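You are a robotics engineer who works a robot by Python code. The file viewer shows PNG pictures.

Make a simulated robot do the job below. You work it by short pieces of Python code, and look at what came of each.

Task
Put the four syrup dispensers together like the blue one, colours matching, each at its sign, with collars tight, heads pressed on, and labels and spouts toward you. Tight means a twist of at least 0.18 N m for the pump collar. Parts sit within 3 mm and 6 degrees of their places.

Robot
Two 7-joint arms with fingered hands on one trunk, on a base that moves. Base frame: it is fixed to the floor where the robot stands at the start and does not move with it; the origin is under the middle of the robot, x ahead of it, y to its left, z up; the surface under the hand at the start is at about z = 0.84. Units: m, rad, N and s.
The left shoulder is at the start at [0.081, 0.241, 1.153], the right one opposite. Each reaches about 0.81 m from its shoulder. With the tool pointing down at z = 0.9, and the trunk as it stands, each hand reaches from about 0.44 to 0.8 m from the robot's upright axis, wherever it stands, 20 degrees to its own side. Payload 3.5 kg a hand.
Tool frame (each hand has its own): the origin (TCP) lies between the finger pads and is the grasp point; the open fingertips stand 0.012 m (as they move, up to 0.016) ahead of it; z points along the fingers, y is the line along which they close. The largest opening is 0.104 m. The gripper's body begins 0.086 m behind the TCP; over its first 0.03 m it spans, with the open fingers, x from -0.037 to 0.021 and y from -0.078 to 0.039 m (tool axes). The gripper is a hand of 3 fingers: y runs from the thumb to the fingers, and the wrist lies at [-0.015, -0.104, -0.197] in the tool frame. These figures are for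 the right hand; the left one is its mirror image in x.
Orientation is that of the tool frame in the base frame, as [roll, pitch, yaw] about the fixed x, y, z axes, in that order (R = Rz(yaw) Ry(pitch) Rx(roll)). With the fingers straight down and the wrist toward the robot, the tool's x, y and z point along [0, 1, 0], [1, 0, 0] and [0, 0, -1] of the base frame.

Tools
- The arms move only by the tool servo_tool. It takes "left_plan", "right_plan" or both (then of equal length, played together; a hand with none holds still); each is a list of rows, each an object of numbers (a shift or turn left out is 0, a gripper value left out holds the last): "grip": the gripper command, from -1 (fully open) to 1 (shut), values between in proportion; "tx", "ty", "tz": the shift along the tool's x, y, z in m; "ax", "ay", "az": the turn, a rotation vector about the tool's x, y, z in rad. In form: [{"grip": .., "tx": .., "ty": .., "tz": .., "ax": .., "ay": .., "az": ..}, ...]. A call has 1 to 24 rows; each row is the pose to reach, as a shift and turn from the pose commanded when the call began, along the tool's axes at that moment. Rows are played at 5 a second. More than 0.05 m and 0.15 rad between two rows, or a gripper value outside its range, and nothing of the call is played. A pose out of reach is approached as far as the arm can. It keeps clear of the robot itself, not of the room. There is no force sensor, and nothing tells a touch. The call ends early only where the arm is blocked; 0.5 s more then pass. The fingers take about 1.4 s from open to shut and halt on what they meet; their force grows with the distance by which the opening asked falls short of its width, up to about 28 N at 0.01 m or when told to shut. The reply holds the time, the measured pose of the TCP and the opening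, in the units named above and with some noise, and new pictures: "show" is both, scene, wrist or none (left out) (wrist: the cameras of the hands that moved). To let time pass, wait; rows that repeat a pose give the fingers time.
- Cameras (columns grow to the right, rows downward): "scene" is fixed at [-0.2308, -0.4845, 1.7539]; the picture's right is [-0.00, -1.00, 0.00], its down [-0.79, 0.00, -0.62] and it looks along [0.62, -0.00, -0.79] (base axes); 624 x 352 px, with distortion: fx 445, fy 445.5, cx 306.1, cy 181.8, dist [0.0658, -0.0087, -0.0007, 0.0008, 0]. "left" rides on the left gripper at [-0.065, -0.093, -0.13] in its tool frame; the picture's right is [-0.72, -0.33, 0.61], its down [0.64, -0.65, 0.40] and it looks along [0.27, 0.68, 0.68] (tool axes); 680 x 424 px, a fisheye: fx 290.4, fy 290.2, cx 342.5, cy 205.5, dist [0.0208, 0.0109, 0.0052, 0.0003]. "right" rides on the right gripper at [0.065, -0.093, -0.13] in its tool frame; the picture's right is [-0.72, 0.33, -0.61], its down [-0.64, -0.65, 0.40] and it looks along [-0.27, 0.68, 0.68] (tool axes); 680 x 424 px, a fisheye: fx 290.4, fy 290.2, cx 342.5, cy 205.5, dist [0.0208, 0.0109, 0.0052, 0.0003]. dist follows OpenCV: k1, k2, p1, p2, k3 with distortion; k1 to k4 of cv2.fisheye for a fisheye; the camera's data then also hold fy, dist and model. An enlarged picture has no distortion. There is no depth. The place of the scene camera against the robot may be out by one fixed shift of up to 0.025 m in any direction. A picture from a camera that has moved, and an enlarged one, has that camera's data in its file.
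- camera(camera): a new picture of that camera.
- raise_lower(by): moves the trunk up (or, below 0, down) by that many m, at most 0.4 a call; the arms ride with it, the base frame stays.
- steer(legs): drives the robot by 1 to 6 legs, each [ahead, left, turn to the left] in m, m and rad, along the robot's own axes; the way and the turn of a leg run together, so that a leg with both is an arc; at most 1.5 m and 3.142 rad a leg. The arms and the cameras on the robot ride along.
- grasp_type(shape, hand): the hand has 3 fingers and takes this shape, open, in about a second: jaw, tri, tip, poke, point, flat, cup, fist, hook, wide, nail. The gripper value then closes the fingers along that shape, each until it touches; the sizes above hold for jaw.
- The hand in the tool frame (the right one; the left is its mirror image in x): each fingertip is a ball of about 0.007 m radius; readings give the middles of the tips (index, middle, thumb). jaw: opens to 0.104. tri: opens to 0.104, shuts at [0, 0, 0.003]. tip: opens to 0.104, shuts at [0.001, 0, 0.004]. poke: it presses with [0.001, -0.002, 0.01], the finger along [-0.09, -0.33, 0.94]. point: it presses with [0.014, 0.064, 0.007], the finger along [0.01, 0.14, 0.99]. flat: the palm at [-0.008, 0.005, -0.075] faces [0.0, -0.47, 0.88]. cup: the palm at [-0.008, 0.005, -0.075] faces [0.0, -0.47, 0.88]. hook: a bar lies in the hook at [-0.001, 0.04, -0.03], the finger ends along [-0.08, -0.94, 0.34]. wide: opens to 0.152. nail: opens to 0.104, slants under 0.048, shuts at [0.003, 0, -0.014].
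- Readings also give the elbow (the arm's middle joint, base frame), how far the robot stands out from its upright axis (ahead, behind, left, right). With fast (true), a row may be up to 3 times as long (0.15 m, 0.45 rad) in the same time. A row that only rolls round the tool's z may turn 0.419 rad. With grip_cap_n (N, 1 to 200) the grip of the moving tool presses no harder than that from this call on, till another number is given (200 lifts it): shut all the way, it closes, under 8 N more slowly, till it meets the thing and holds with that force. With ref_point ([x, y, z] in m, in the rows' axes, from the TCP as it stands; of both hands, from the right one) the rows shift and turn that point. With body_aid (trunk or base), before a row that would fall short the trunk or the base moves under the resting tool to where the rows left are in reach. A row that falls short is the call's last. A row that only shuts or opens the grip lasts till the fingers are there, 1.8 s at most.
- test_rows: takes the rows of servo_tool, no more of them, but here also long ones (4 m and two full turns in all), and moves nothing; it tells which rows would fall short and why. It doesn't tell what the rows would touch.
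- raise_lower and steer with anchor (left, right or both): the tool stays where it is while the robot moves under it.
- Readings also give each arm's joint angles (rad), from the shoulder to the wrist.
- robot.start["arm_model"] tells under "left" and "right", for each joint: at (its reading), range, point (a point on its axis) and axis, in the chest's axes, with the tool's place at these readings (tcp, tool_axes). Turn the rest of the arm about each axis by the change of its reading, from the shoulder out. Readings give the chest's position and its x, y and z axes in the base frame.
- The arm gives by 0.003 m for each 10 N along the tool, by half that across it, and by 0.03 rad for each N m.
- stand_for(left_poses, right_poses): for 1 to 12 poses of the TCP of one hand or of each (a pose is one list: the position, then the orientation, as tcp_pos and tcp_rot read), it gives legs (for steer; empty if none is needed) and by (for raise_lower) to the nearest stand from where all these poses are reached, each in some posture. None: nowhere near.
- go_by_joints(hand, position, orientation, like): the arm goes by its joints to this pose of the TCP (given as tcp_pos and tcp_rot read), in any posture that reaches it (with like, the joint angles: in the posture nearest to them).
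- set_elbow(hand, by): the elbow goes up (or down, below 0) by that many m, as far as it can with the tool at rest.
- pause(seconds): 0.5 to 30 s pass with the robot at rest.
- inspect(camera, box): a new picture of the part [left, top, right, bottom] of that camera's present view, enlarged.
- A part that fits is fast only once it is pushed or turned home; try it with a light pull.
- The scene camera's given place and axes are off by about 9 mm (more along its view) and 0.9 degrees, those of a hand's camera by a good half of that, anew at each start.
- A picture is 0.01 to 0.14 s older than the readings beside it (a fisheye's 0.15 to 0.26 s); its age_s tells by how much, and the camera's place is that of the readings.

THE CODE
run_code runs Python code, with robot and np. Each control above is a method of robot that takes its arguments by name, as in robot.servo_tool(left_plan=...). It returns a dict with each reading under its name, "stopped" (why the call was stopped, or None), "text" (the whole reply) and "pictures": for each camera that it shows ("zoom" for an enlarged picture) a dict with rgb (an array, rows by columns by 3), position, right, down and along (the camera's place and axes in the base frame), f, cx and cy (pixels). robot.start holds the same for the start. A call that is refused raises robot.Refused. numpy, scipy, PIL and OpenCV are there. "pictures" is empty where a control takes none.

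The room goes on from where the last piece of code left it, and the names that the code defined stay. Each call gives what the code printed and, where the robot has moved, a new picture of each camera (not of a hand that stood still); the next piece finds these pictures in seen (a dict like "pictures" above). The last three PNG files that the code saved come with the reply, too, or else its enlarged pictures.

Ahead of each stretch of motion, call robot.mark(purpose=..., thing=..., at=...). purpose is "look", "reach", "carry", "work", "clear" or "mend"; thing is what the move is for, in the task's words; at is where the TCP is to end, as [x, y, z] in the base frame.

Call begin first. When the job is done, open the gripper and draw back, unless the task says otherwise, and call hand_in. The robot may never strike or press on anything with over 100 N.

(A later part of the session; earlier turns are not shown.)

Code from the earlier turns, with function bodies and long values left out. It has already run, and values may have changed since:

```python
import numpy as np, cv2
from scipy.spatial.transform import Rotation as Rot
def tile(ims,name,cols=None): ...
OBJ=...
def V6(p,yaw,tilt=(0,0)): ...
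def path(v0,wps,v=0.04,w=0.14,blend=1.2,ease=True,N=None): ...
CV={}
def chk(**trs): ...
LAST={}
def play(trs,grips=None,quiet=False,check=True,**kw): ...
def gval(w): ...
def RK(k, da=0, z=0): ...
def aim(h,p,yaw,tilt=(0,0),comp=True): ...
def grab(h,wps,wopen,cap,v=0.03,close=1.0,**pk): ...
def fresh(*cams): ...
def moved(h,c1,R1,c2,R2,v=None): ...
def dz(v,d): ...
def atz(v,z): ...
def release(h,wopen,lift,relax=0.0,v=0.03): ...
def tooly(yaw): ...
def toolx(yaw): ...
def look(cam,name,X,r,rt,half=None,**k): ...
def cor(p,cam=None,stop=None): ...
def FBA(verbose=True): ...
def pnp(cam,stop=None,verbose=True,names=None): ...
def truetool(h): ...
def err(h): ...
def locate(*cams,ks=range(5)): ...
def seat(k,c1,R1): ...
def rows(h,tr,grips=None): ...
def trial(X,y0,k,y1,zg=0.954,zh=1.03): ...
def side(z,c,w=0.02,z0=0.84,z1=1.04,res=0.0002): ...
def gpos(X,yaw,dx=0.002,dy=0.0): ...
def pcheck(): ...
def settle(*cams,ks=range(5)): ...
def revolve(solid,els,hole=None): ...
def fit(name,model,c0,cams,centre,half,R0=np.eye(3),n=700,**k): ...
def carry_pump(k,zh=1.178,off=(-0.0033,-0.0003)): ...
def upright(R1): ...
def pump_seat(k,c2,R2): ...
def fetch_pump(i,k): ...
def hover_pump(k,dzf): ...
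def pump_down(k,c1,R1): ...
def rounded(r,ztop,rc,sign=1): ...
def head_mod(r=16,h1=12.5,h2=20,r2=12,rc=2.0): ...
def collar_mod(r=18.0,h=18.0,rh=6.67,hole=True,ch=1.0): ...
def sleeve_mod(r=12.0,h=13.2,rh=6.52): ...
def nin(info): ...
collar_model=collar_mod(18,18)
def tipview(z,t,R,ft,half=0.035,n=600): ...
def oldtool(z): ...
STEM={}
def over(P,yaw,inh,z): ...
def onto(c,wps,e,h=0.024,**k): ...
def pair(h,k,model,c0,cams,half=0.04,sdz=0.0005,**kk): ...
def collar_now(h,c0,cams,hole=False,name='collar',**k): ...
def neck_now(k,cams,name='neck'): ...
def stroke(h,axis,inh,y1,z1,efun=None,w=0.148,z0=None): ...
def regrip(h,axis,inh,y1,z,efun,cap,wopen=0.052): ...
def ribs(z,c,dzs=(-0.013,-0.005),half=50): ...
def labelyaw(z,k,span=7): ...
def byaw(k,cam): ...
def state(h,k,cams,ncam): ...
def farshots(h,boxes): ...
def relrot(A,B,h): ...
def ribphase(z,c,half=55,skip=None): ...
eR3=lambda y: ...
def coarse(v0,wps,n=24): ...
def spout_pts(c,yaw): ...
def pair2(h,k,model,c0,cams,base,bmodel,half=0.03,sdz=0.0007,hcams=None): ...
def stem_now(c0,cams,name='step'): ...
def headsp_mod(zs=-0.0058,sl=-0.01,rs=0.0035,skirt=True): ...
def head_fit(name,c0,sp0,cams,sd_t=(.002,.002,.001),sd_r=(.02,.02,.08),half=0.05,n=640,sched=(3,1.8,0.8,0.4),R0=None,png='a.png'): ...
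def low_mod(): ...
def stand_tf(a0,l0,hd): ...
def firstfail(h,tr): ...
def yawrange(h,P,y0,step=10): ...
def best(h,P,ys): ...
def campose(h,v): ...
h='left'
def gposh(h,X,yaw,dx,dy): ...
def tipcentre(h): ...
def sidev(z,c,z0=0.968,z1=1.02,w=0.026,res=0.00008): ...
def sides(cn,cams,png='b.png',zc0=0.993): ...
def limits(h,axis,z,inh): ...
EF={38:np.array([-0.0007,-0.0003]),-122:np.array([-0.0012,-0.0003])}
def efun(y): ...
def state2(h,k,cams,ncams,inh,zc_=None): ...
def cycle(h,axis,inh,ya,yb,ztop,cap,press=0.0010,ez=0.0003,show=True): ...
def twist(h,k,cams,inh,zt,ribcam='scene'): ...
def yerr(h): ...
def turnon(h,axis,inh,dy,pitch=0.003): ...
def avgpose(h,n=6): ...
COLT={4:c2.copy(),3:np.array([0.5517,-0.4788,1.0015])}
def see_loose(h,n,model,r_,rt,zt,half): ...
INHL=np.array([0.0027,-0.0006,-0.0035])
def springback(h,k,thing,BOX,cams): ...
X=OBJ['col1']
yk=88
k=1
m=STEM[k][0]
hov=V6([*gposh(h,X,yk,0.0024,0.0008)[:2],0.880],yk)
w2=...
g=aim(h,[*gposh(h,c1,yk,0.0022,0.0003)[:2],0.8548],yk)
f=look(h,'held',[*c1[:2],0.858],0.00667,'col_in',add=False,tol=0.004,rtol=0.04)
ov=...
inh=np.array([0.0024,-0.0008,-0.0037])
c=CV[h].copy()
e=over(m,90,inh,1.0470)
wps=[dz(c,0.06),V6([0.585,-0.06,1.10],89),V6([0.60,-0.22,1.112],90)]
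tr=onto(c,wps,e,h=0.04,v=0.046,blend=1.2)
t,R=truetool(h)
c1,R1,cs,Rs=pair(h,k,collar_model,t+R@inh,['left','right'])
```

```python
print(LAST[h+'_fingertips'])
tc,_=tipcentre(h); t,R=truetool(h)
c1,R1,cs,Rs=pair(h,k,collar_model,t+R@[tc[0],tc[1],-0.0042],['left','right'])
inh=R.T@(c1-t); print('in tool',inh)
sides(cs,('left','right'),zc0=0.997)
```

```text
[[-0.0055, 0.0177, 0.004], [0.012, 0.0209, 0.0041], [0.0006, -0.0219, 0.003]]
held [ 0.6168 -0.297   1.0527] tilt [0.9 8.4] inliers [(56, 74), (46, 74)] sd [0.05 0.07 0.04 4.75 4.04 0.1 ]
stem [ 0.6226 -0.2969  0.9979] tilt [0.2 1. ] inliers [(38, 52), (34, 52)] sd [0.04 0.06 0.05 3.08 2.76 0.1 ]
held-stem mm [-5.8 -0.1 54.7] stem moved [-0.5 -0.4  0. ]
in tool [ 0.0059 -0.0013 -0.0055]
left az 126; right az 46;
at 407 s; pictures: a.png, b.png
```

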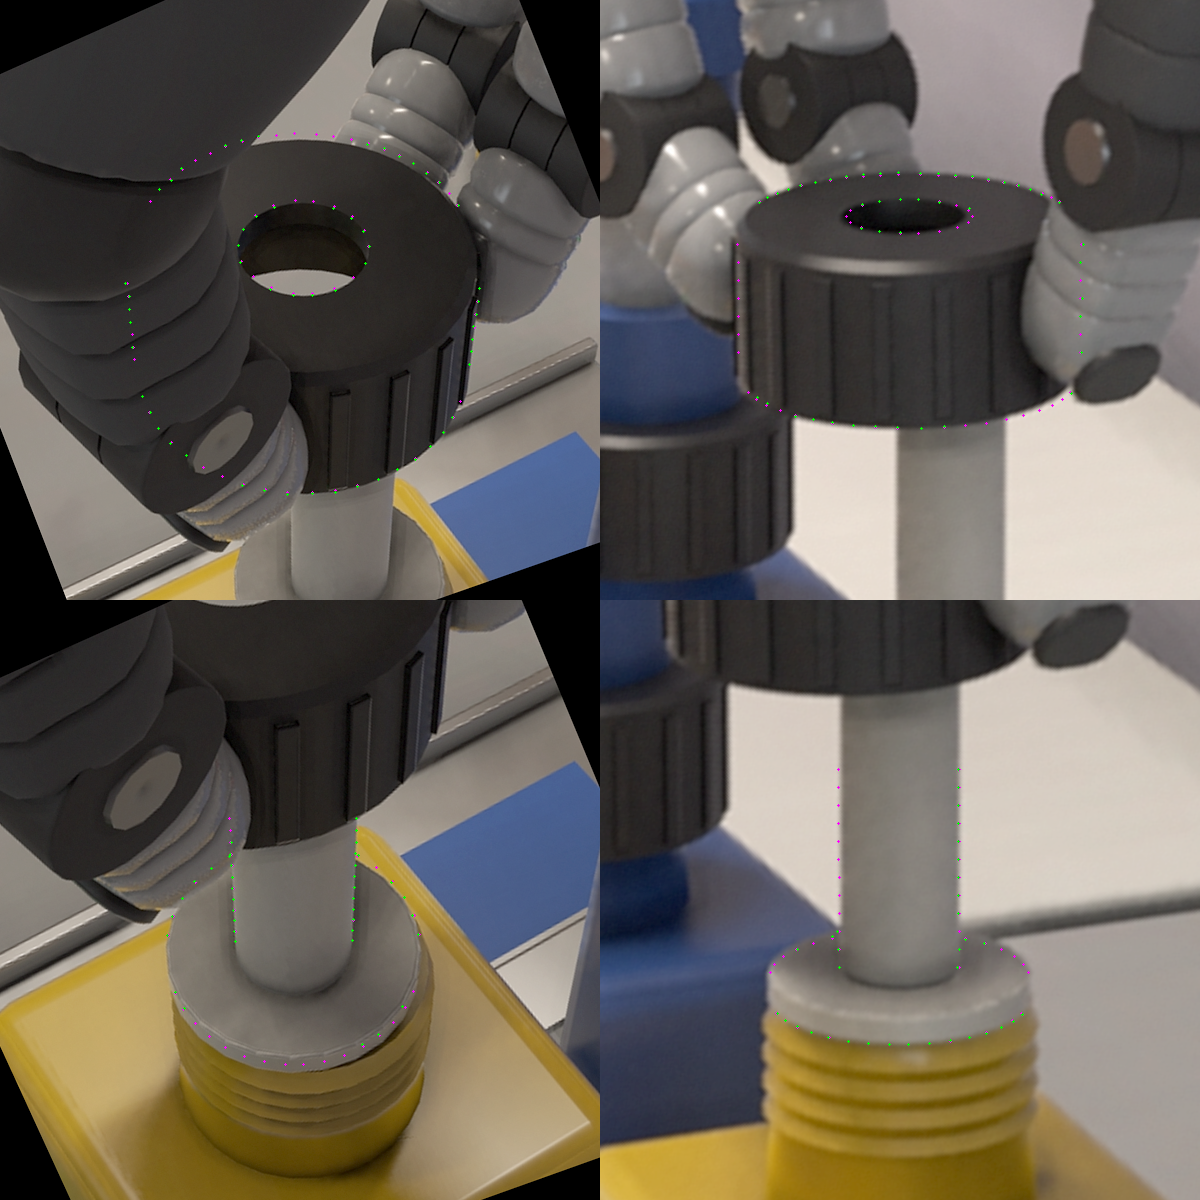

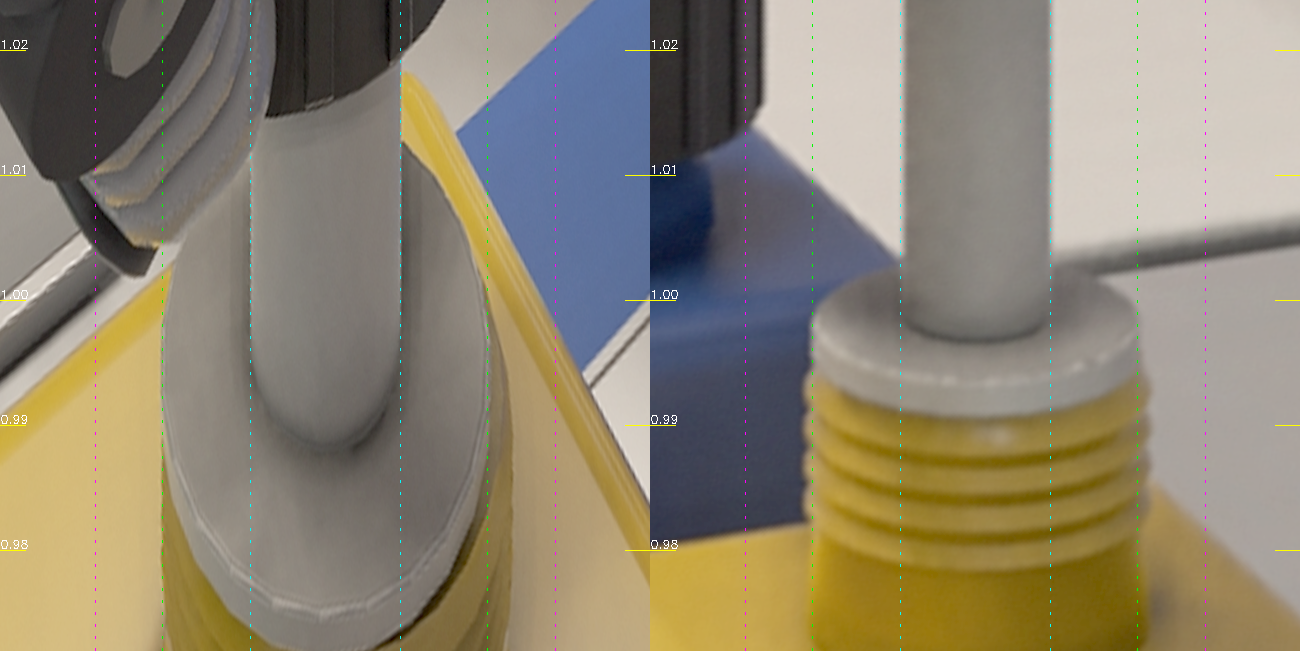

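```python
cn=np.array([0.6234,-0.2963,0.9955]); ax_=cs*0.7+cn*0.3
a=moved(h,c1,R1,np.array([ax_[0],ax_[1],1.0515]),upright(R1)); print(a-CV[h])
play({h:np.array([(a+CV[h])/2,a,dz(a,-0.004),dz(a,-0.009)])})
settle('left','right'); t,R=truetool(h); tc,_=tipcentre(h)
c1,R1,cs,Rs=pair(h,k,collar_model,t+R@inh,['left','right'])
print('in tool',R.T@(c1-t),tc)
```

```text
[ 0.0061  0.0002 -0.0011 -0.     -0.0009 -0.0084]
left tcp [ 0.63   -0.2945  1.0375] -cmd mm [-2.7  0.   0.6] rot mrad [ 3.9  1.1 -5.3] yaw 90.0 open 0.026 q [1.887, 0.195, -2.11, 0.777, 1.634, -1.862, 2.386] t 408.2
left settled: true-cmd [-2.8  0.2  0.7] [ 3.6  1.  -5.3] pnp [0. 0. 0. 0. 0. 0.] 0
right settled: true-cmd [-0.6 -0.2  0.5] [-1.8 -0.3 -0. ] pnp [-0.3  0.5 -0.2 -1.1 -0.2  1.5] 4
held [ 0.6238 -0.2954  1.0425] tilt [-18.8  -8. ] inliers [(55, 74), (52, 74)] sd [0.05 0.07 0.05 4.5  4.89 0.1 ]
stem [ 0.6234 -0.296   0.9979] tilt [ 0.7 -1.2] inliers [(39, 52), (23, 52)] sd [0.05 0.06 0.08 3.3  3.09 0.1 ]
held-stem mm [ 0.4  0.5 44.6] stem moved [ 0.3  0.6 -0. ]
in tool [ 0.0061 -0.0011 -0.005 ] [ 0.0063 -0.0008]
at 409 s; pictures: scene, left, a.png
```

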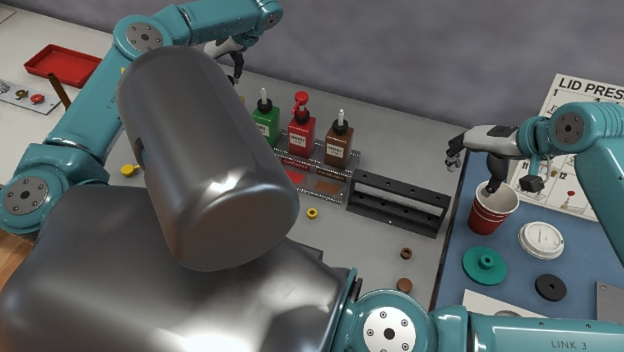

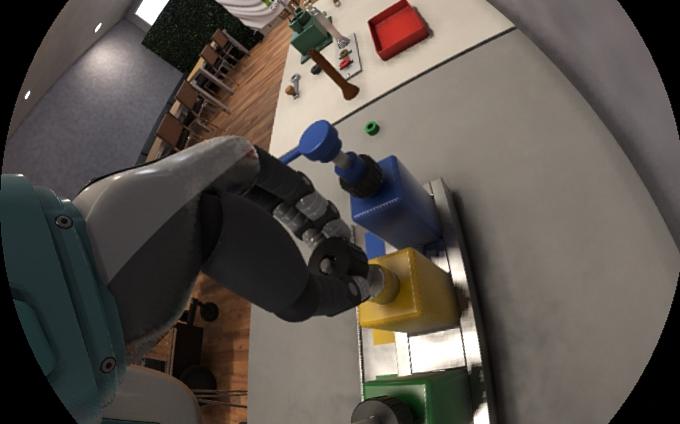

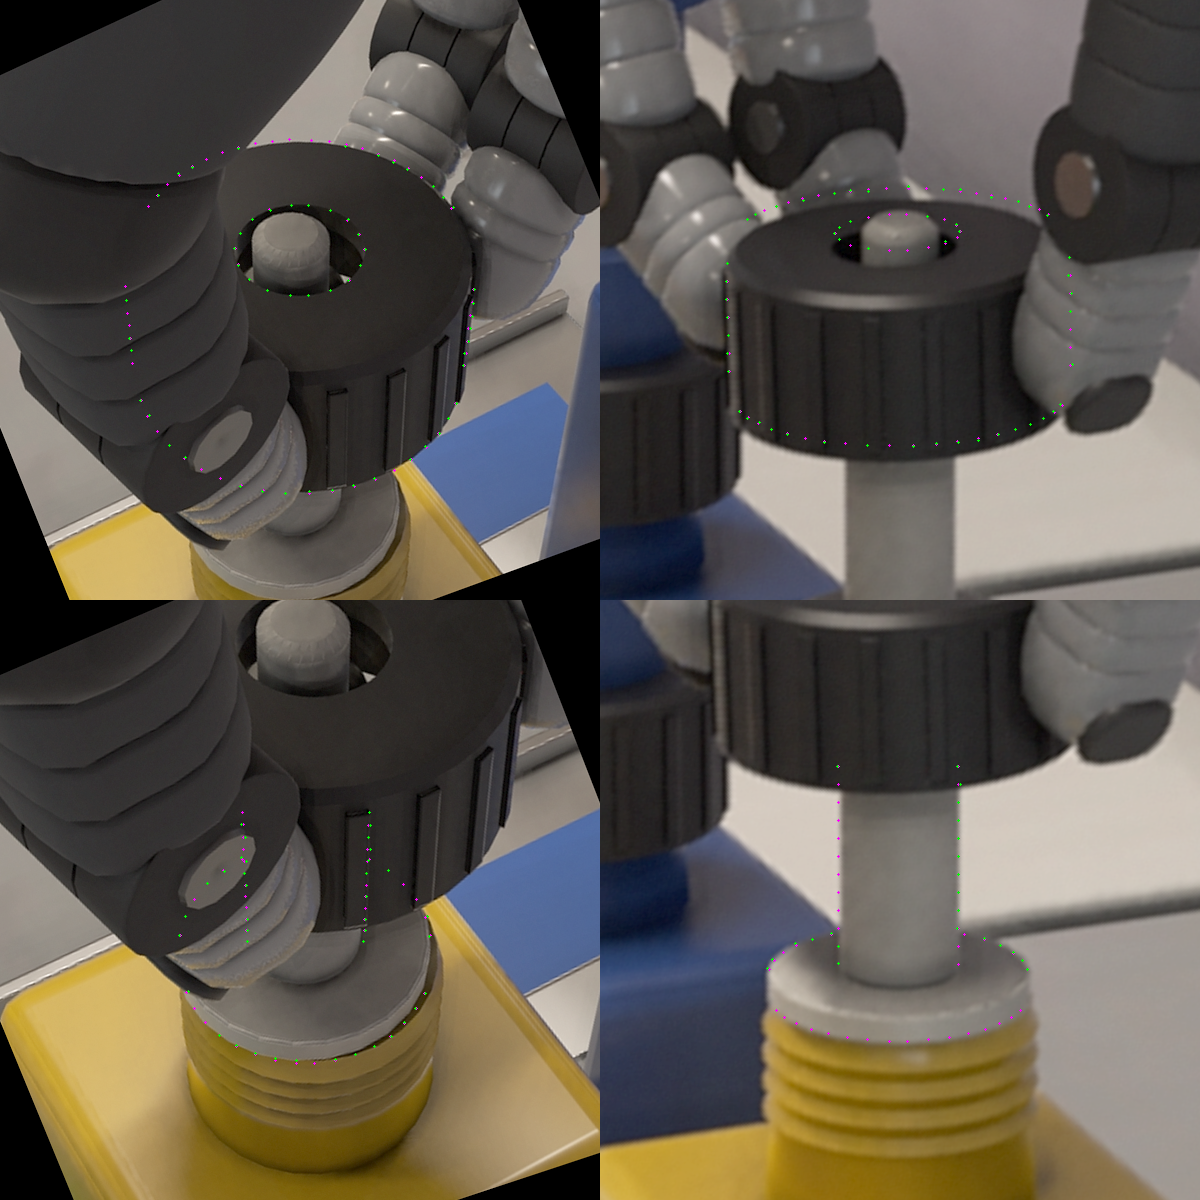

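```python
a=CV[h].copy(); a[:2]+=[-0.0004,-0.0003]
play({h:np.array([dz(a,-0.002),dz(a,-0.005),dz(a,-0.009),dz(a,-0.016),dz(a,-0.022),dz(a,-0.025)])})
settle('left','right'); t,R=truetool(h); inh=np.array([0.0061,-0.0011,-0.0042])
c1,R1=collar_now(h,t+R@inh,['left','right'],True); print(tipcentre(h))
sides(cn,('left','right'),zc0=0.997)
```

```text
left tcp [ 0.6294 -0.2951  1.0131] -cmd mm [-3.  -0.3  1.2] rot mrad [ 3.6  0.4 -5.5] yaw 90.0 open 0.0258 q [1.841, 0.195, -2.107, 0.78, 1.618, -1.831, 2.41] t 410.3
left settled: true-cmd [-3.1 -0.3  1.3] [ 3.5  0.2 -5.4] pnp [0. 0. 0. 0. 0. 0.] 0
right settled: true-cmd [-0.6 -0.1  0.5] [-1.8 -0.3 -0. ] pnp [-0.3  0.5 -0.2 -1.1 -0.2  1.5] 4
collar [ 0.6223 -0.2957  1.0159] tilt [ 19.9 -20.1] inliers [(45, 74), (54, 74)] sd [0.05 0.07 0.04 4.51 3.76 0.1 ]
in tool [ 0.0069 -0.0006 -0.0027]
(array([ 0.0053, -0.0012]), np.float64(0.022166252922563724))
left az 127; right az 46;
at 411 s; pictures: scene, left, a.png, b.png
```

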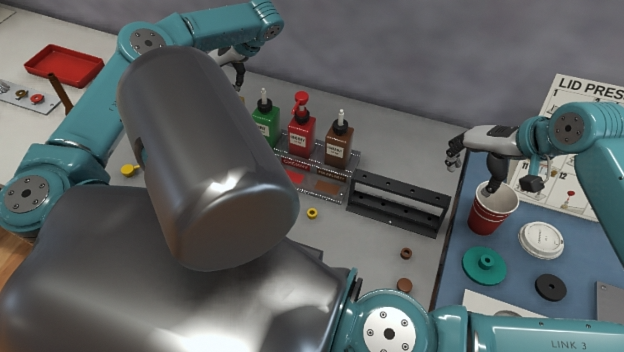

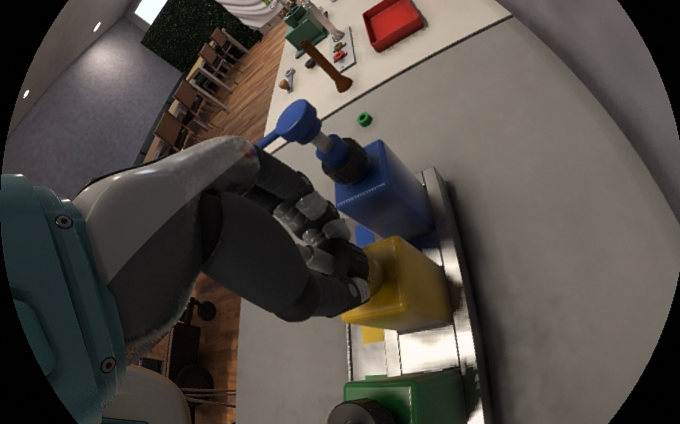

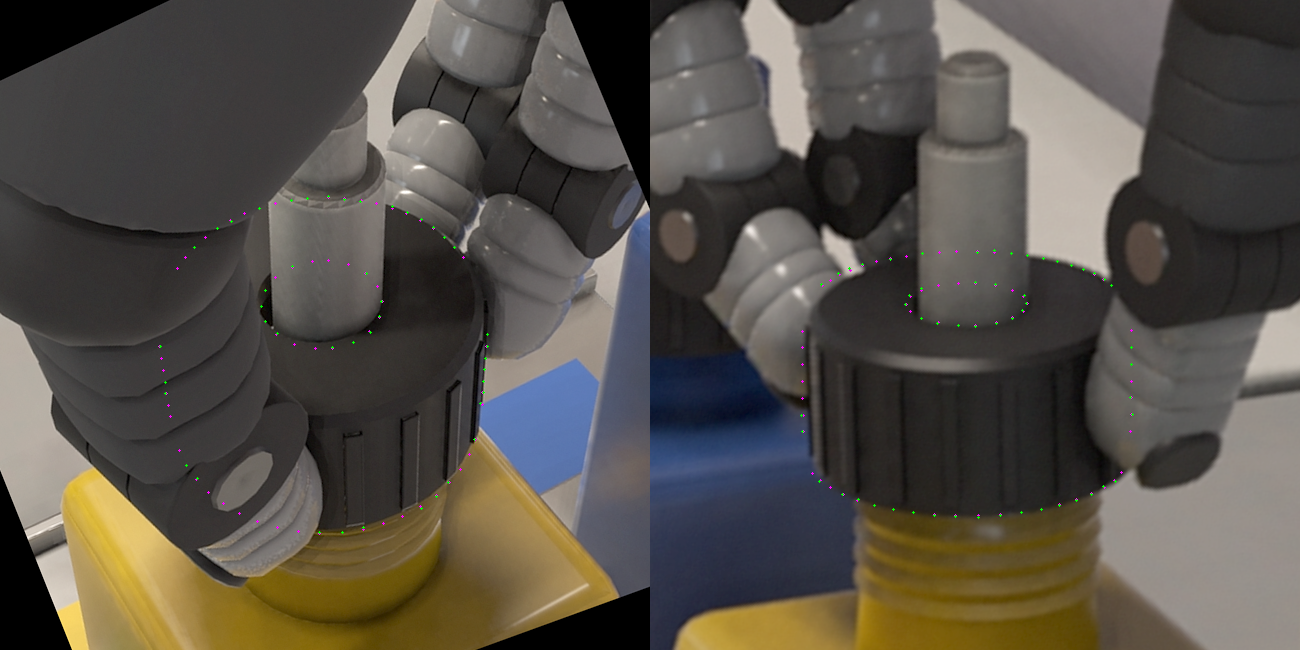

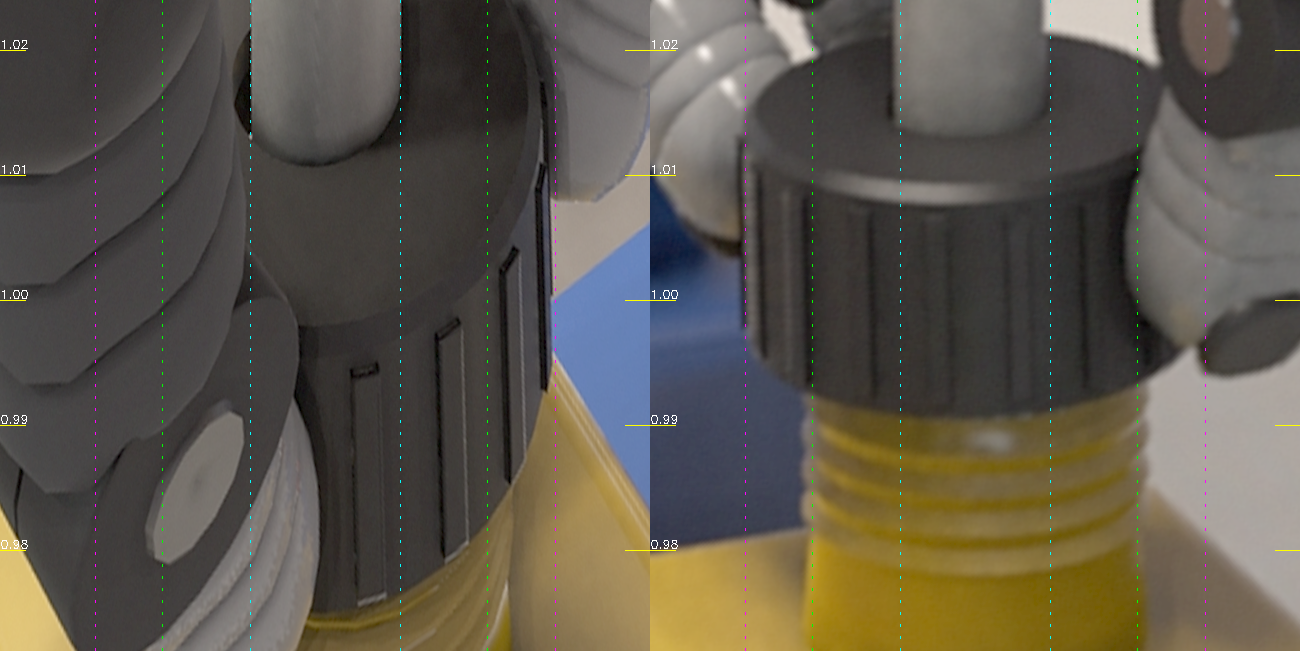

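```python
cb=t+R@[0.0061,-0.0011,0.0145]; dR=Rot.from_rotvec([0,0.02,0]).as_matrix()
a=moved(h,cb,np.eye(3),cb+[0.0012,0.0008,-0.0012],dR); print(a-CV[h])
play({h:np.array([a])})
settle('left','right'); print(tipcentre(h))
sides(cn,('left','right'),zc0=0.997)
```

```text
[ 0.0015  0.0008 -0.0013  0.     -0.      0.02  ]
left tcp [ 0.6322 -0.2935  1.0128] -cmd mm [-1.7  0.5  2.3] rot mrad [ 2.3 -1.2 -2.8] yaw 90.0 open 0.0266 q [1.827, 0.18, -2.105, 0.726, 1.62, -1.838, 2.37] t 411.5
left settled: true-cmd [-2.9 -0.1 -0.4] [ 0.8 -1.1 -5.4] pnp [0. 0. 0. 0. 0. 0.] 0
right settled: true-cmd [-0.6 -0.2  0.5] [-1.8 -0.3 -0.1] pnp [-0.3  0.6 -0.2 -1.1 -0.2  1.5] 4
(array([ 0.0062, -0.0012]), np.float64(0.022019417749281435))
left az 129; right az 46;
at 412 s; pictures: scene, b.png
```

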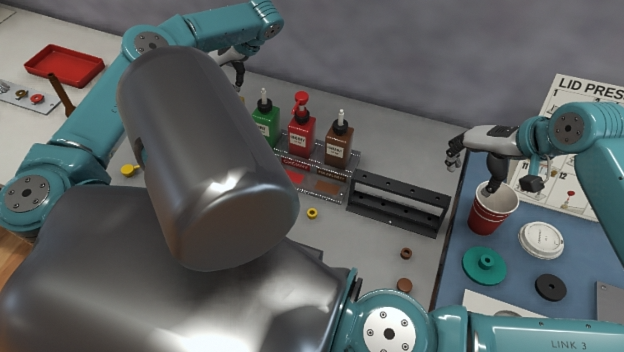

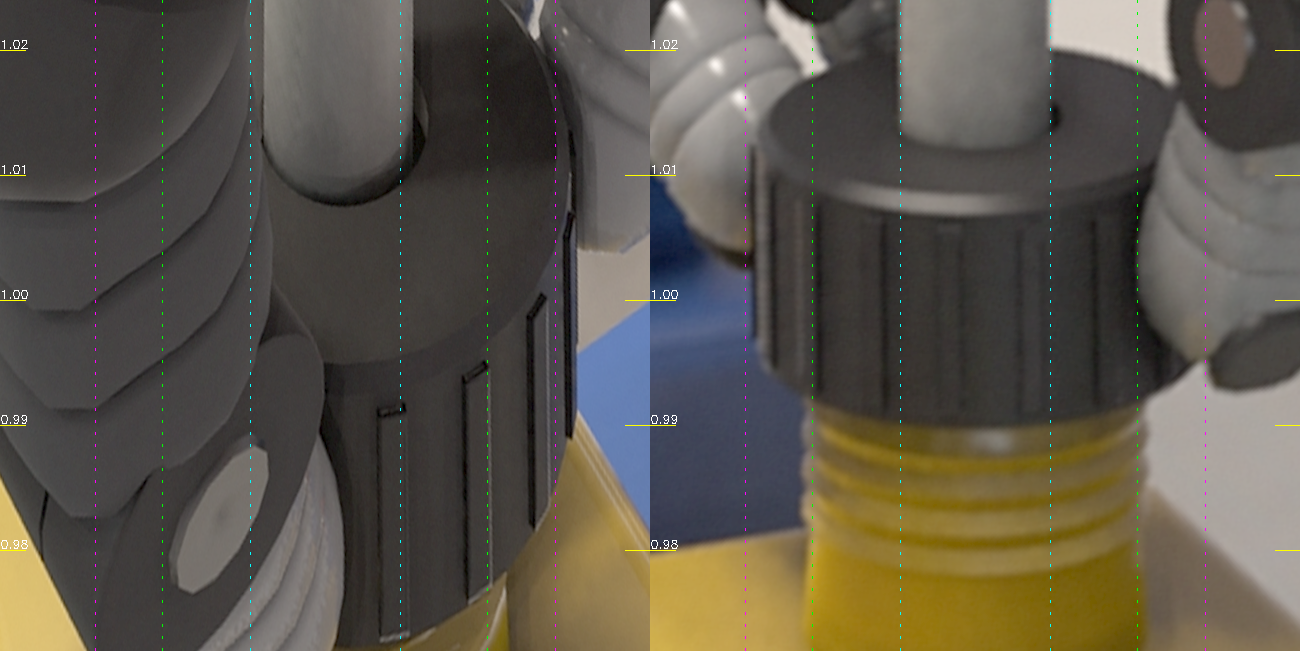

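```python
a=CV[h].copy(); a[:2]+=[-0.0007,-0.0002]
play({h:np.array([dz(a,-0.0005),dz(a,-0.003),dz(a,-0.006),dz(a,-0.0078)])})
settle('left','right'); t,R=truetool(h)
c1,R1=collar_now(h,t+R@inh,['left','right'],True); print(tipcentre(h))
sides(cn,('left','right'),zc0=0.993)
AXY=np.array([0.6234,-0.2963,1.0]); print(limits(h,AXY,1.003,inh),limits(h,AXY,0.997,INHL))
```

```text
left tcp [ 0.6304 -0.2942  1.0029] -cmd mm [-2.8  0.   0.1] rot mrad [ 1.6 -1.  -2.9] yaw 90.0 open 0.0264 q [1.812, 0.178, -2.103, 0.721, 1.613, -1.826, 2.374] t 413.2
left settled: true-cmd [-2.8 -0.1  0.1] [ 1.8 -0.8 -3.8] pnp [0. 0. 0. 0. 0. 0.] 0
right settled: true-cmd [-0.8 -0.2  0.5] [-1.6 -0.4 -0. ] pnp [-0.3  0.5 -0.2 -1.1 -0.2  1.5] 4
collar [ 0.6241 -0.2956  1.0072] tilt [-0.3  9.3] inliers [(48, 74), (48, 74)] sd [0.05 0.07 0.04 4.66 3.71 0.1 ]
in tool [ 0.0063 -0.0012 -0.0043]
(array([ 0.0058, -0.0011]), np.float64(0.021997195018116807))
left az 129; right az 46; 
[(np.float64(-135.0), ''), (np.float64(107.5), 'the arm is stretched')] [(np.float64(-132.5), 'the arm is stretched'), (np.float64(110.0), 'the arm is stretched')]
at 414 s; pictures: scene, left, a.png, b.png
```

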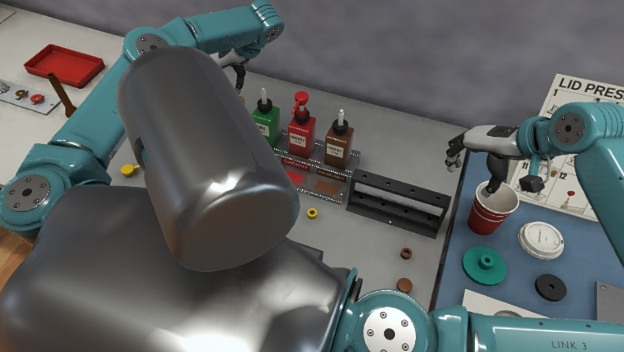

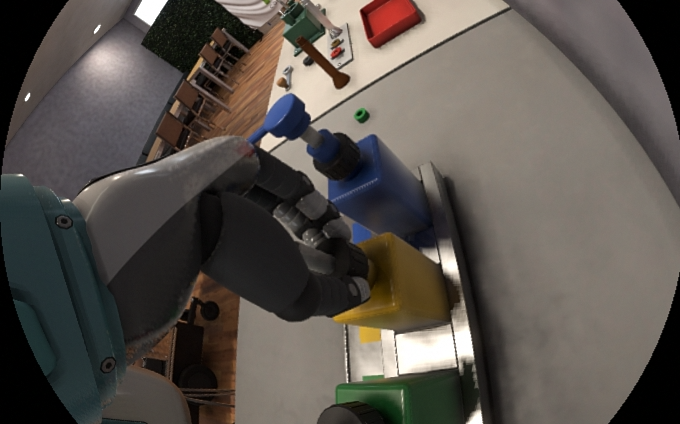

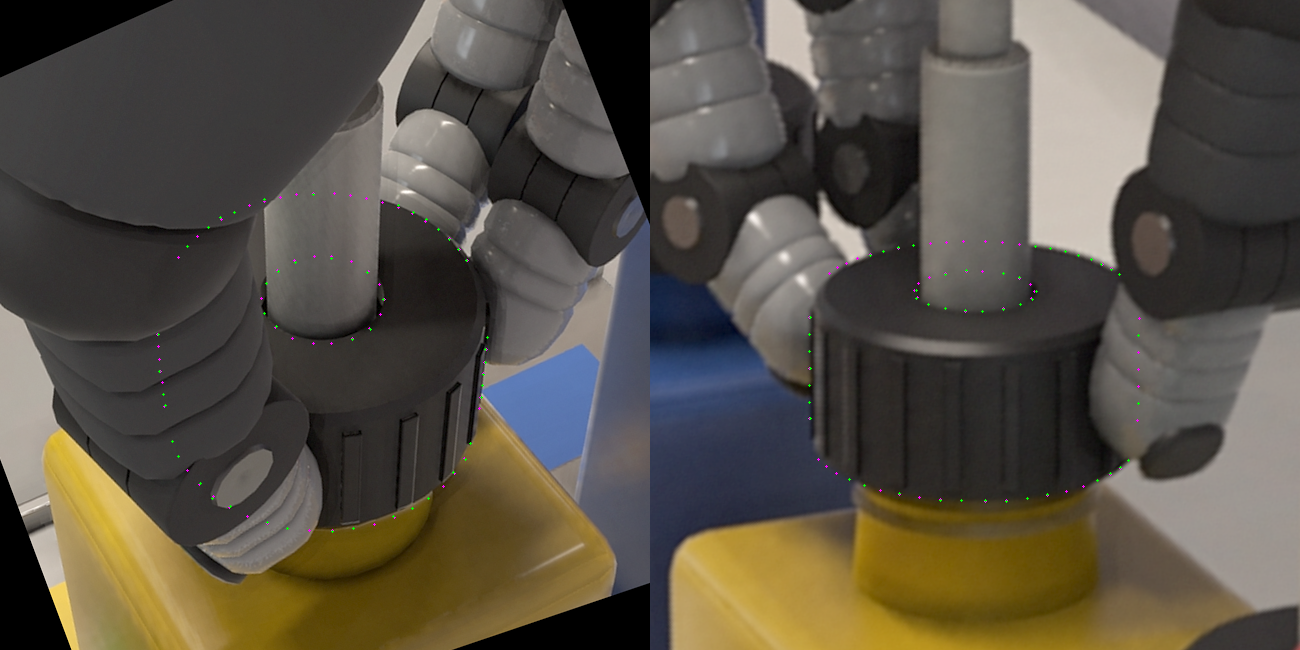

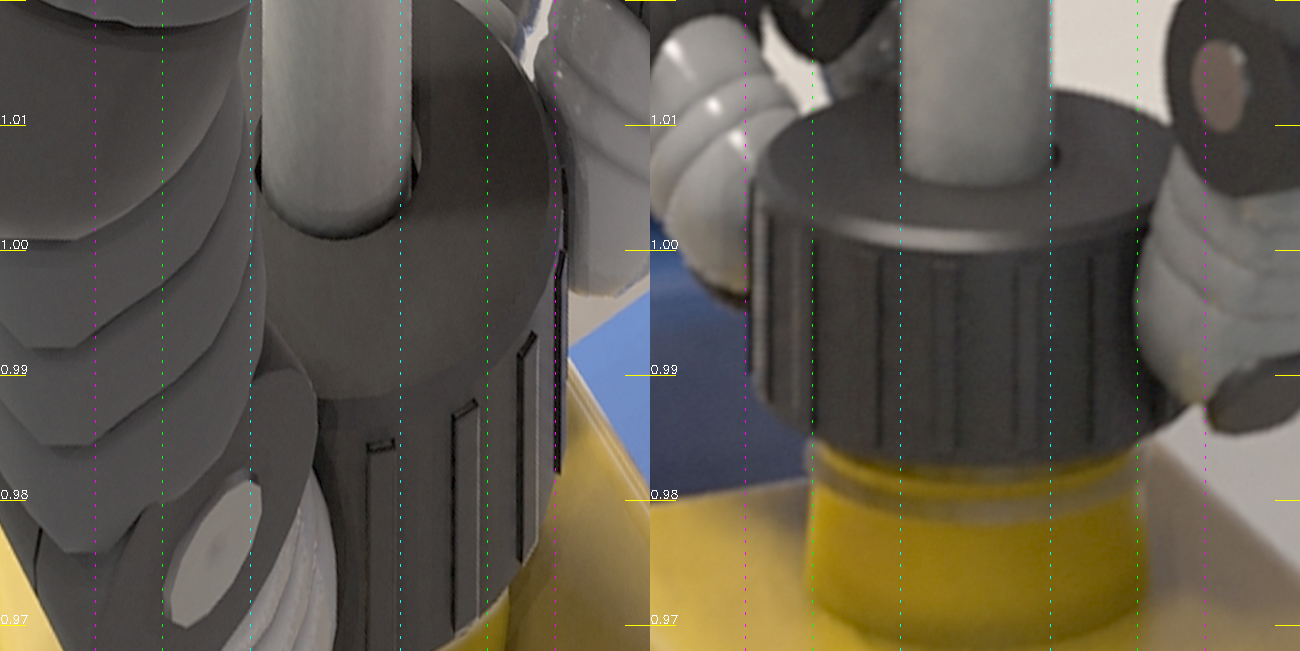

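```python
AXY=np.array([0.6237,-0.2960,1.0]); inh=np.array([0.0061,-0.0011,-0.004])
EF.clear(); EF.update({95:np.array([-0.0027,-0.0002]),-25:np.array([-0.0011,0.0]),-125:np.array([-0.0018,-0.0006])})
robot.mark(purpose='work',thing='screw the pump collar onto the yellow bottle',at=[0.6237,-0.296,0.997])
c=CV[h].copy(); tr=stroke(h,AXY,inh,-122,c[2]-0.0015-0.00175,efun,z0=c[2]-0.0015); print(len(tr),tr[0]-c)
play({h:tr})
tc,_=tipcentre(h); print(tc)
c2=state2(h,k,['left','right'],['right'],np.array([tc[0],tc[1],-0.004]),1.0056)
```

```text
26 [-0.     -0.0005 -0.0003 -0.074   0.0009 -0.0004]
left tcp [ 0.623  -0.3017  1.0016] -cmd mm [-1.3  0.4  1.3] rot mrad [-5.  -6.8 -4.4] yaw -16.0 open 0.026 q [2.014, 0.806, -2.14, 1.71, 1.115, -0.887, 1.216] t 416.7
left tcp [ 0.6169 -0.2931  1.0019] -cmd mm [-2.8  0.   2.3] rot mrad [-4.2  4.4  1.7] yaw -122.0 open 0.026 q [1.663, 0.518, -1.681, 0.6, 2.306, -1.576, -1.709] t 419.7
[ 0.007  -0.0015]
left settled: true-cmd [-2.3 -0.4  1.8] [-5.   5.2 -0.9] pnp [ 0.6 -0.6 -0.3  1.4  0.5 -2.4] 5
right settled: true-cmd [-1.  -0.2  0.7] [-1.8 -0.7 -0. ] pnp [-0.3  0.6 -0.2 -1.1 -0.3  1.6] 4
  rd yaw err mrad 0.5 tips [[-0.0065, 0.0171, 0.0023], [0.0107, 0.0212, 0.0033], [0.0007, -0.0236, 0.003]]
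collar [ 0.6242 -0.2967  1.0058] tilt [-0.5 -3.5] inliers [(52, 74), (48, 74)] sd [0.06 0.06 0.05 4.76 4.78 0.1 ]
in tool [ 0.0073 -0.0009 -0.0045]
  bottle yaw [[-2.2, -2.1]]
at 420 s; pictures: scene, left, a.png
```

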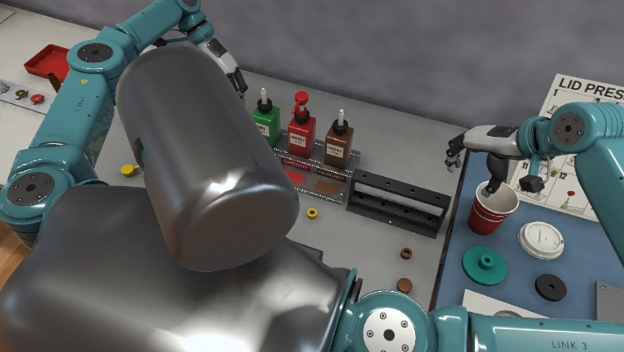

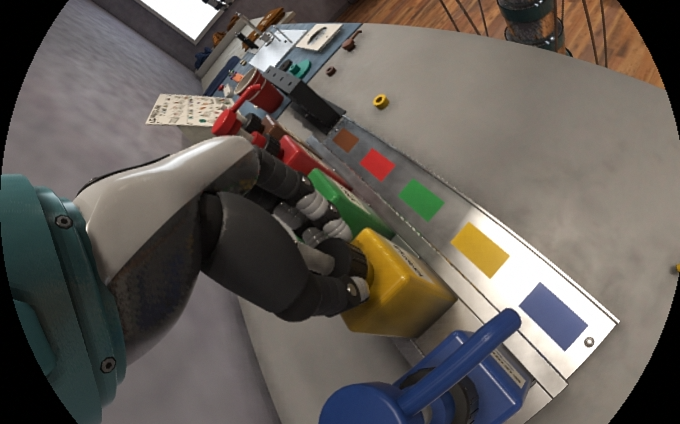

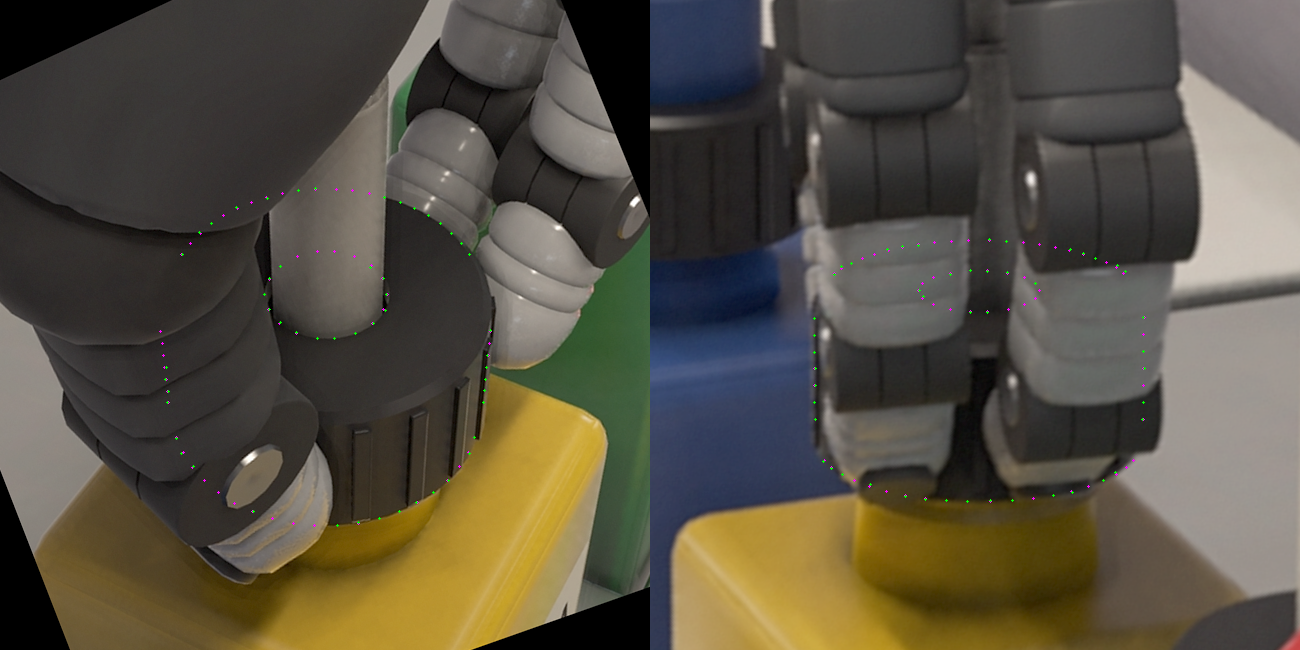

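```python
EF.update({-125:np.array([-0.0021,-0.0004])}); AXY=np.array([0.6234,-0.2964,1.0])
cycle(h,AXY,INHL,94,-122,1.0057,12,ez=0.0003)
tc,_=tipcentre(h); c2=state2(h,k,['left','right'],['right'],np.array([(tc[0]+0.0027)/2,tc[1],-0.004]),1.0039)
if 1.003<c2[2]<1.0047:
    cycle(h,AXY,INHL,94,-122,c2[2],12,ez=0.0003)
    tc,_=tipcentre(h); c2=state2(h,k,['left','right'],['right'],np.array([(tc[0]+0.0027)/2,tc[1],-0.004]),1.0021)
```

```text
left tcp [ 0.6251 -0.2958  1.0033] -cmd mm [-3.7 -0.4  1.4] rot mrad [ 1.9  2.8 -0.9] yaw 94.0 open 0.0277 q [1.787, 0.176, -2.032, 0.695, 1.573, -1.881, 2.431] t 425.4
left tcp [ 0.6222 -0.2978  1.0022] -cmd mm [-2.1  1.4  2.3] rot mrad [ 0.3 -2.1 -4.7] yaw -18.2 open 0.0277 q [2.021, 0.822, -2.143, 1.707, 1.145, -0.864, 1.152] t 428.5
left tcp [ 0.6205 -0.2971  1.0004] -cmd mm [-2.4 -2.   1.3] rot mrad [-4.5  0.   1. ] yaw -122.0 open 0.0276 q [1.644, 0.49, -1.621, 0.545, 2.257, -1.602, -1.723] t 431.6
left settled: true-cmd [-2.8 -0.9  2. ] [-0.1  1.1  1.9] pnp [-0.1 -0.3  1.   0.4 -0.3 -0.5] 4
right settled: true-cmd [-0.7 -0.   0.6] [-1.8 -0.4 -0. ] pnp [-0.3  0.6 -0.2 -1.1 -0.2  1.6] 4
  rd yaw err mrad 2.5 tips [[-0.0066, 0.0188, 0.0042], [0.0111, 0.0207, 0.0046], [0.0001, -0.0233, 0.0028]]
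collar [ 0.6239 -0.298   1.004 ] tilt [ 5.6 -2.7] inliers [(58, 74), (43, 74)] sd [0.06 0.07 0.05 4.93 5.2  0.1 ]
in tool [ 0.0043 -0.0004 -0.0029]
  bottle yaw [[-1.7, -2.1]]
left tcp [ 0.626  -0.2974  1.0019] -cmd mm [-2.7 -2.   1.8] rot mrad [-4.8  3.6 -2.9] yaw 94.0 open 0.029 q [1.77, 0.182, -1.99, 0.693, 1.534, -1.89, 2.431] t 437.1
left tcp [ 0.6226 -0.2982  1.0003] -cmd mm [-1.8  0.9  2. ] rot mrad [-2.7 -3.3 -1.7] yaw -18.2 open 0.0276 q [1.995, 0.829, -2.11, 1.707, 1.127, -0.88, 1.152] t 440.4
left tcp [ 0.622  -0.2948  0.9999] -cmd mm [-0.9  0.3  2.5] rot mrad [-3.  -4.3 -0.5] yaw -122.0 open 0.0277 q [1.649, 0.496, -1.623, 0.555, 2.253, -1.599, -1.717] t 443.3
left settled: true-cmd [-1.9 -0.4  2.2] [-1.6 -2.4 -0.2] pnp [ 0.2 -0.8  0.8  1.2 -0.4 -1.5] 4
right settled: true-cmd [-0.9  0.1  0.7] [-1.9 -0.7  0.1] pnp [-0.3  0.5 -0.1 -1.1 -0.2  1.4] 4
  rd yaw err mrad 0.5 tips [[-0.0071, 0.0203, 0.0048], [0.0113, 0.022, 0.0046], [-0.0002, -0.022, 0.0027]]
collar [ 0.6241 -0.2976  1.0025] tilt [ 8.  15.2] inliers [(55, 74), (53, 74)] sd [0.06 0.05 0.04 4.51 4.58 0.1 ]
in tool [ 0.0038  0.0002 -0.003 ]
  bottle yaw [[-2.2, -2.0]]
at 444 s; pictures: scene, left, a.png
```

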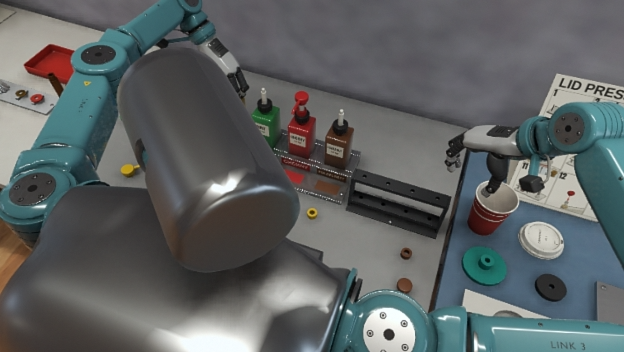

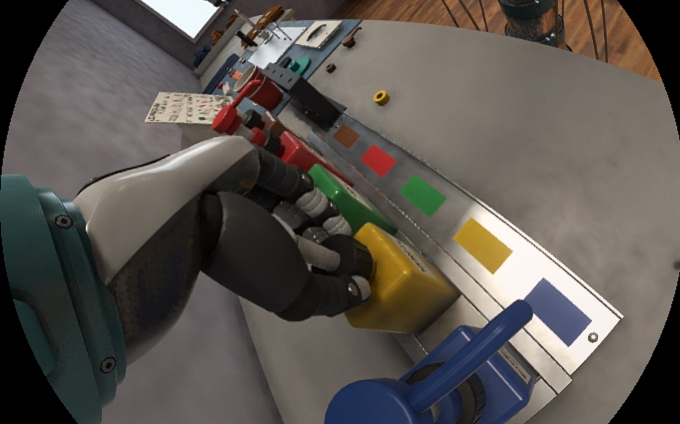

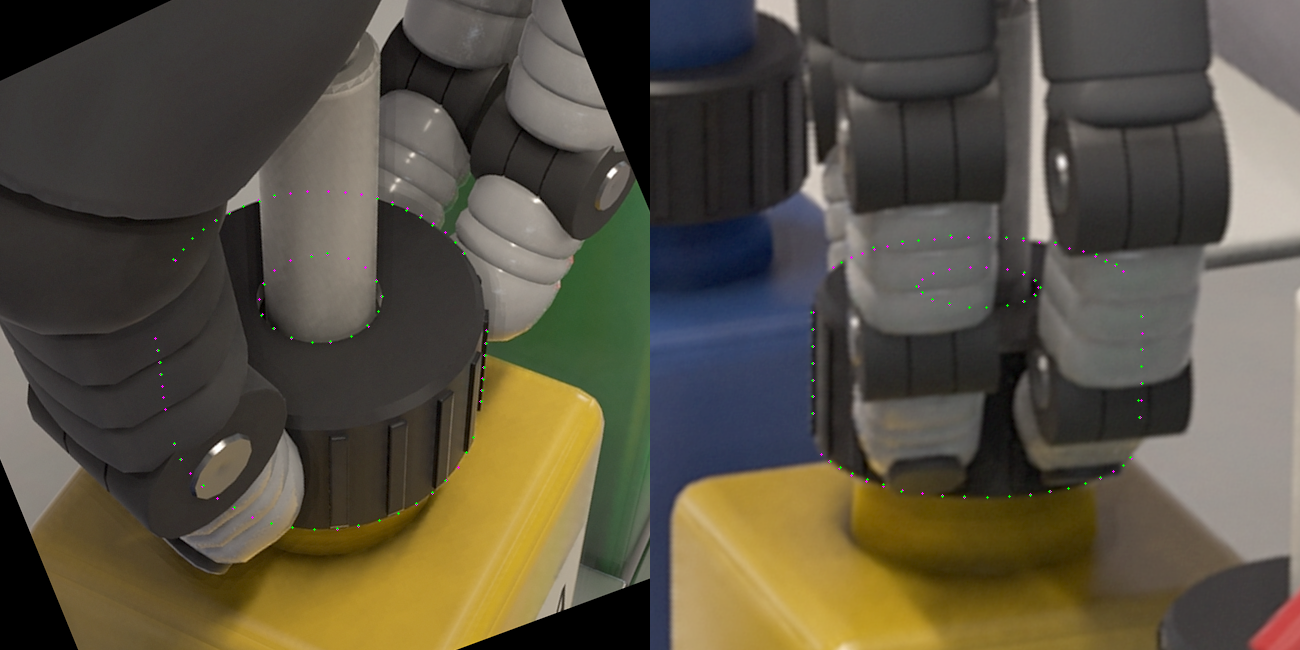

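```python
EF[-25]=np.array([-0.0016,0.0005]); EF[95]=np.array([-0.0028,-0.0008])
cycle(h,AXY,INHL,70,-20,1.0022,20,ez=0.001); print(yerr(h),LAST[h+'_fingertips'])
for dy in (18,12,9,9,9,9,9):
    a=turnon(h,AXY,INHL,dy)
    if np.mean(a)>8: break
c2=twist(h,k,['left','right'],INHL,1.0014)
```

```text
left tcp [ 0.6266 -0.2951  0.9987] -cmd mm [-2.1  1.2  1. ] rot mrad [ 0.1  1.6 -0.7] yaw 70.0 open 0.0298 q [1.843, 0.351, -2.002, 1.115, 1.398, -1.742, 2.3] t 449.5
left tcp [ 0.6232 -0.3     0.9974] -cmd mm [-1.5 -0.4  1.4] rot mrad [ 1.  -2.4 -3. ] yaw -20.0 open 0.0275 q [1.991, 0.838, -2.103, 1.703, 1.14, -0.864, 1.103] t 452.5
(np.float64(-2.73047639603069), np.float64(-3.0433896052780196)) [[-0.0067, 0.018, 0.0026], [0.0112, 0.0198, 0.0043], [0.0008, -0.0245, 0.0036]]
yaw -38.0 err rd 4.4 cam 1.9 [[-0.0067, 0.018, 0.0026], [0.0121, 0.0189, 0.0041], [-0.0004, -0.0238, 0.0031]] 0.0271 453.6
yaw -50.0 err rd 2.9 cam 1.9 [[-0.0056, 0.018, 0.0041], [0.0121, 0.0189, 0.0041], [-0.0026, -0.0232, 0.0027]] 0.0269 454.5
yaw -59.0 err rd 2.9 cam 3.4 [[-0.0073, 0.0169, 0.0036], [0.0124, 0.0196, 0.0037], [-0.0015, -0.0219, 0.0038]] 0.0263 455.2
yaw -68.0 err rd 8.0 cam 5.4 [[-0.005, 0.0155, 0.0029], [0.011, 0.0194, 0.0032], [-0.0032, -0.022, 0.0017]] 0.0258 456.0
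yaw -77.0 err rd -1.9 cam -2.4 [[-0.0054, 0.0056, 0.0001], [0.0098, 0.0196, 0.0033], [0.0044, -0.0167, 0.0021]] 0.0224 456.8
yaw -86.0 err rd 0.2 cam -0.5 [[-0.0054, 0.0056, 0.0001], [0.0112, 0.0202, 0.005], [0.0006, -0.0153, 0.0018]] 0.021 457.7
yaw -95.0 err rd 0.3 cam -2.8 [[-0.005, 0.0033, -0.0002], [0.0106, 0.0183, 0.0037], [-0.0017, -0.0158, 0.0005]] 0.0202 458.5
left settled: true-cmd [-4.2 -0.4  2.4] [-0.8  6.1 -2.8] pnp [ 0.3 -1.1  1.5  0.4  0.3 -0.4] 5
right settled: true-cmd [-2.2  0.   1.6] [-2.8 -1.6 -0.4] pnp [-0.4  0.9 -0.1 -1.  -2.   0.1] 4
collar [ 0.6209 -0.2975  1.0016] tilt [-0.5 26.4] inliers [(48, 74), (36, 74)] sd [0.07 0.06 0.05 4.7  5.29 0.1 ]
in tool [ 0.0028 -0.0003 -0.0038]
  yaw -95.0: yaw err mrad cam -2.8 rd 0.3 tips [[-0.0044, 0.0031, -0.0013], [0.0106, 0.0183, 0.0037], [-0.0017, -0.0158, 0.0005]] ribs [8.11, 3.16]
at 459 s; pictures: scene, left, a.png
```

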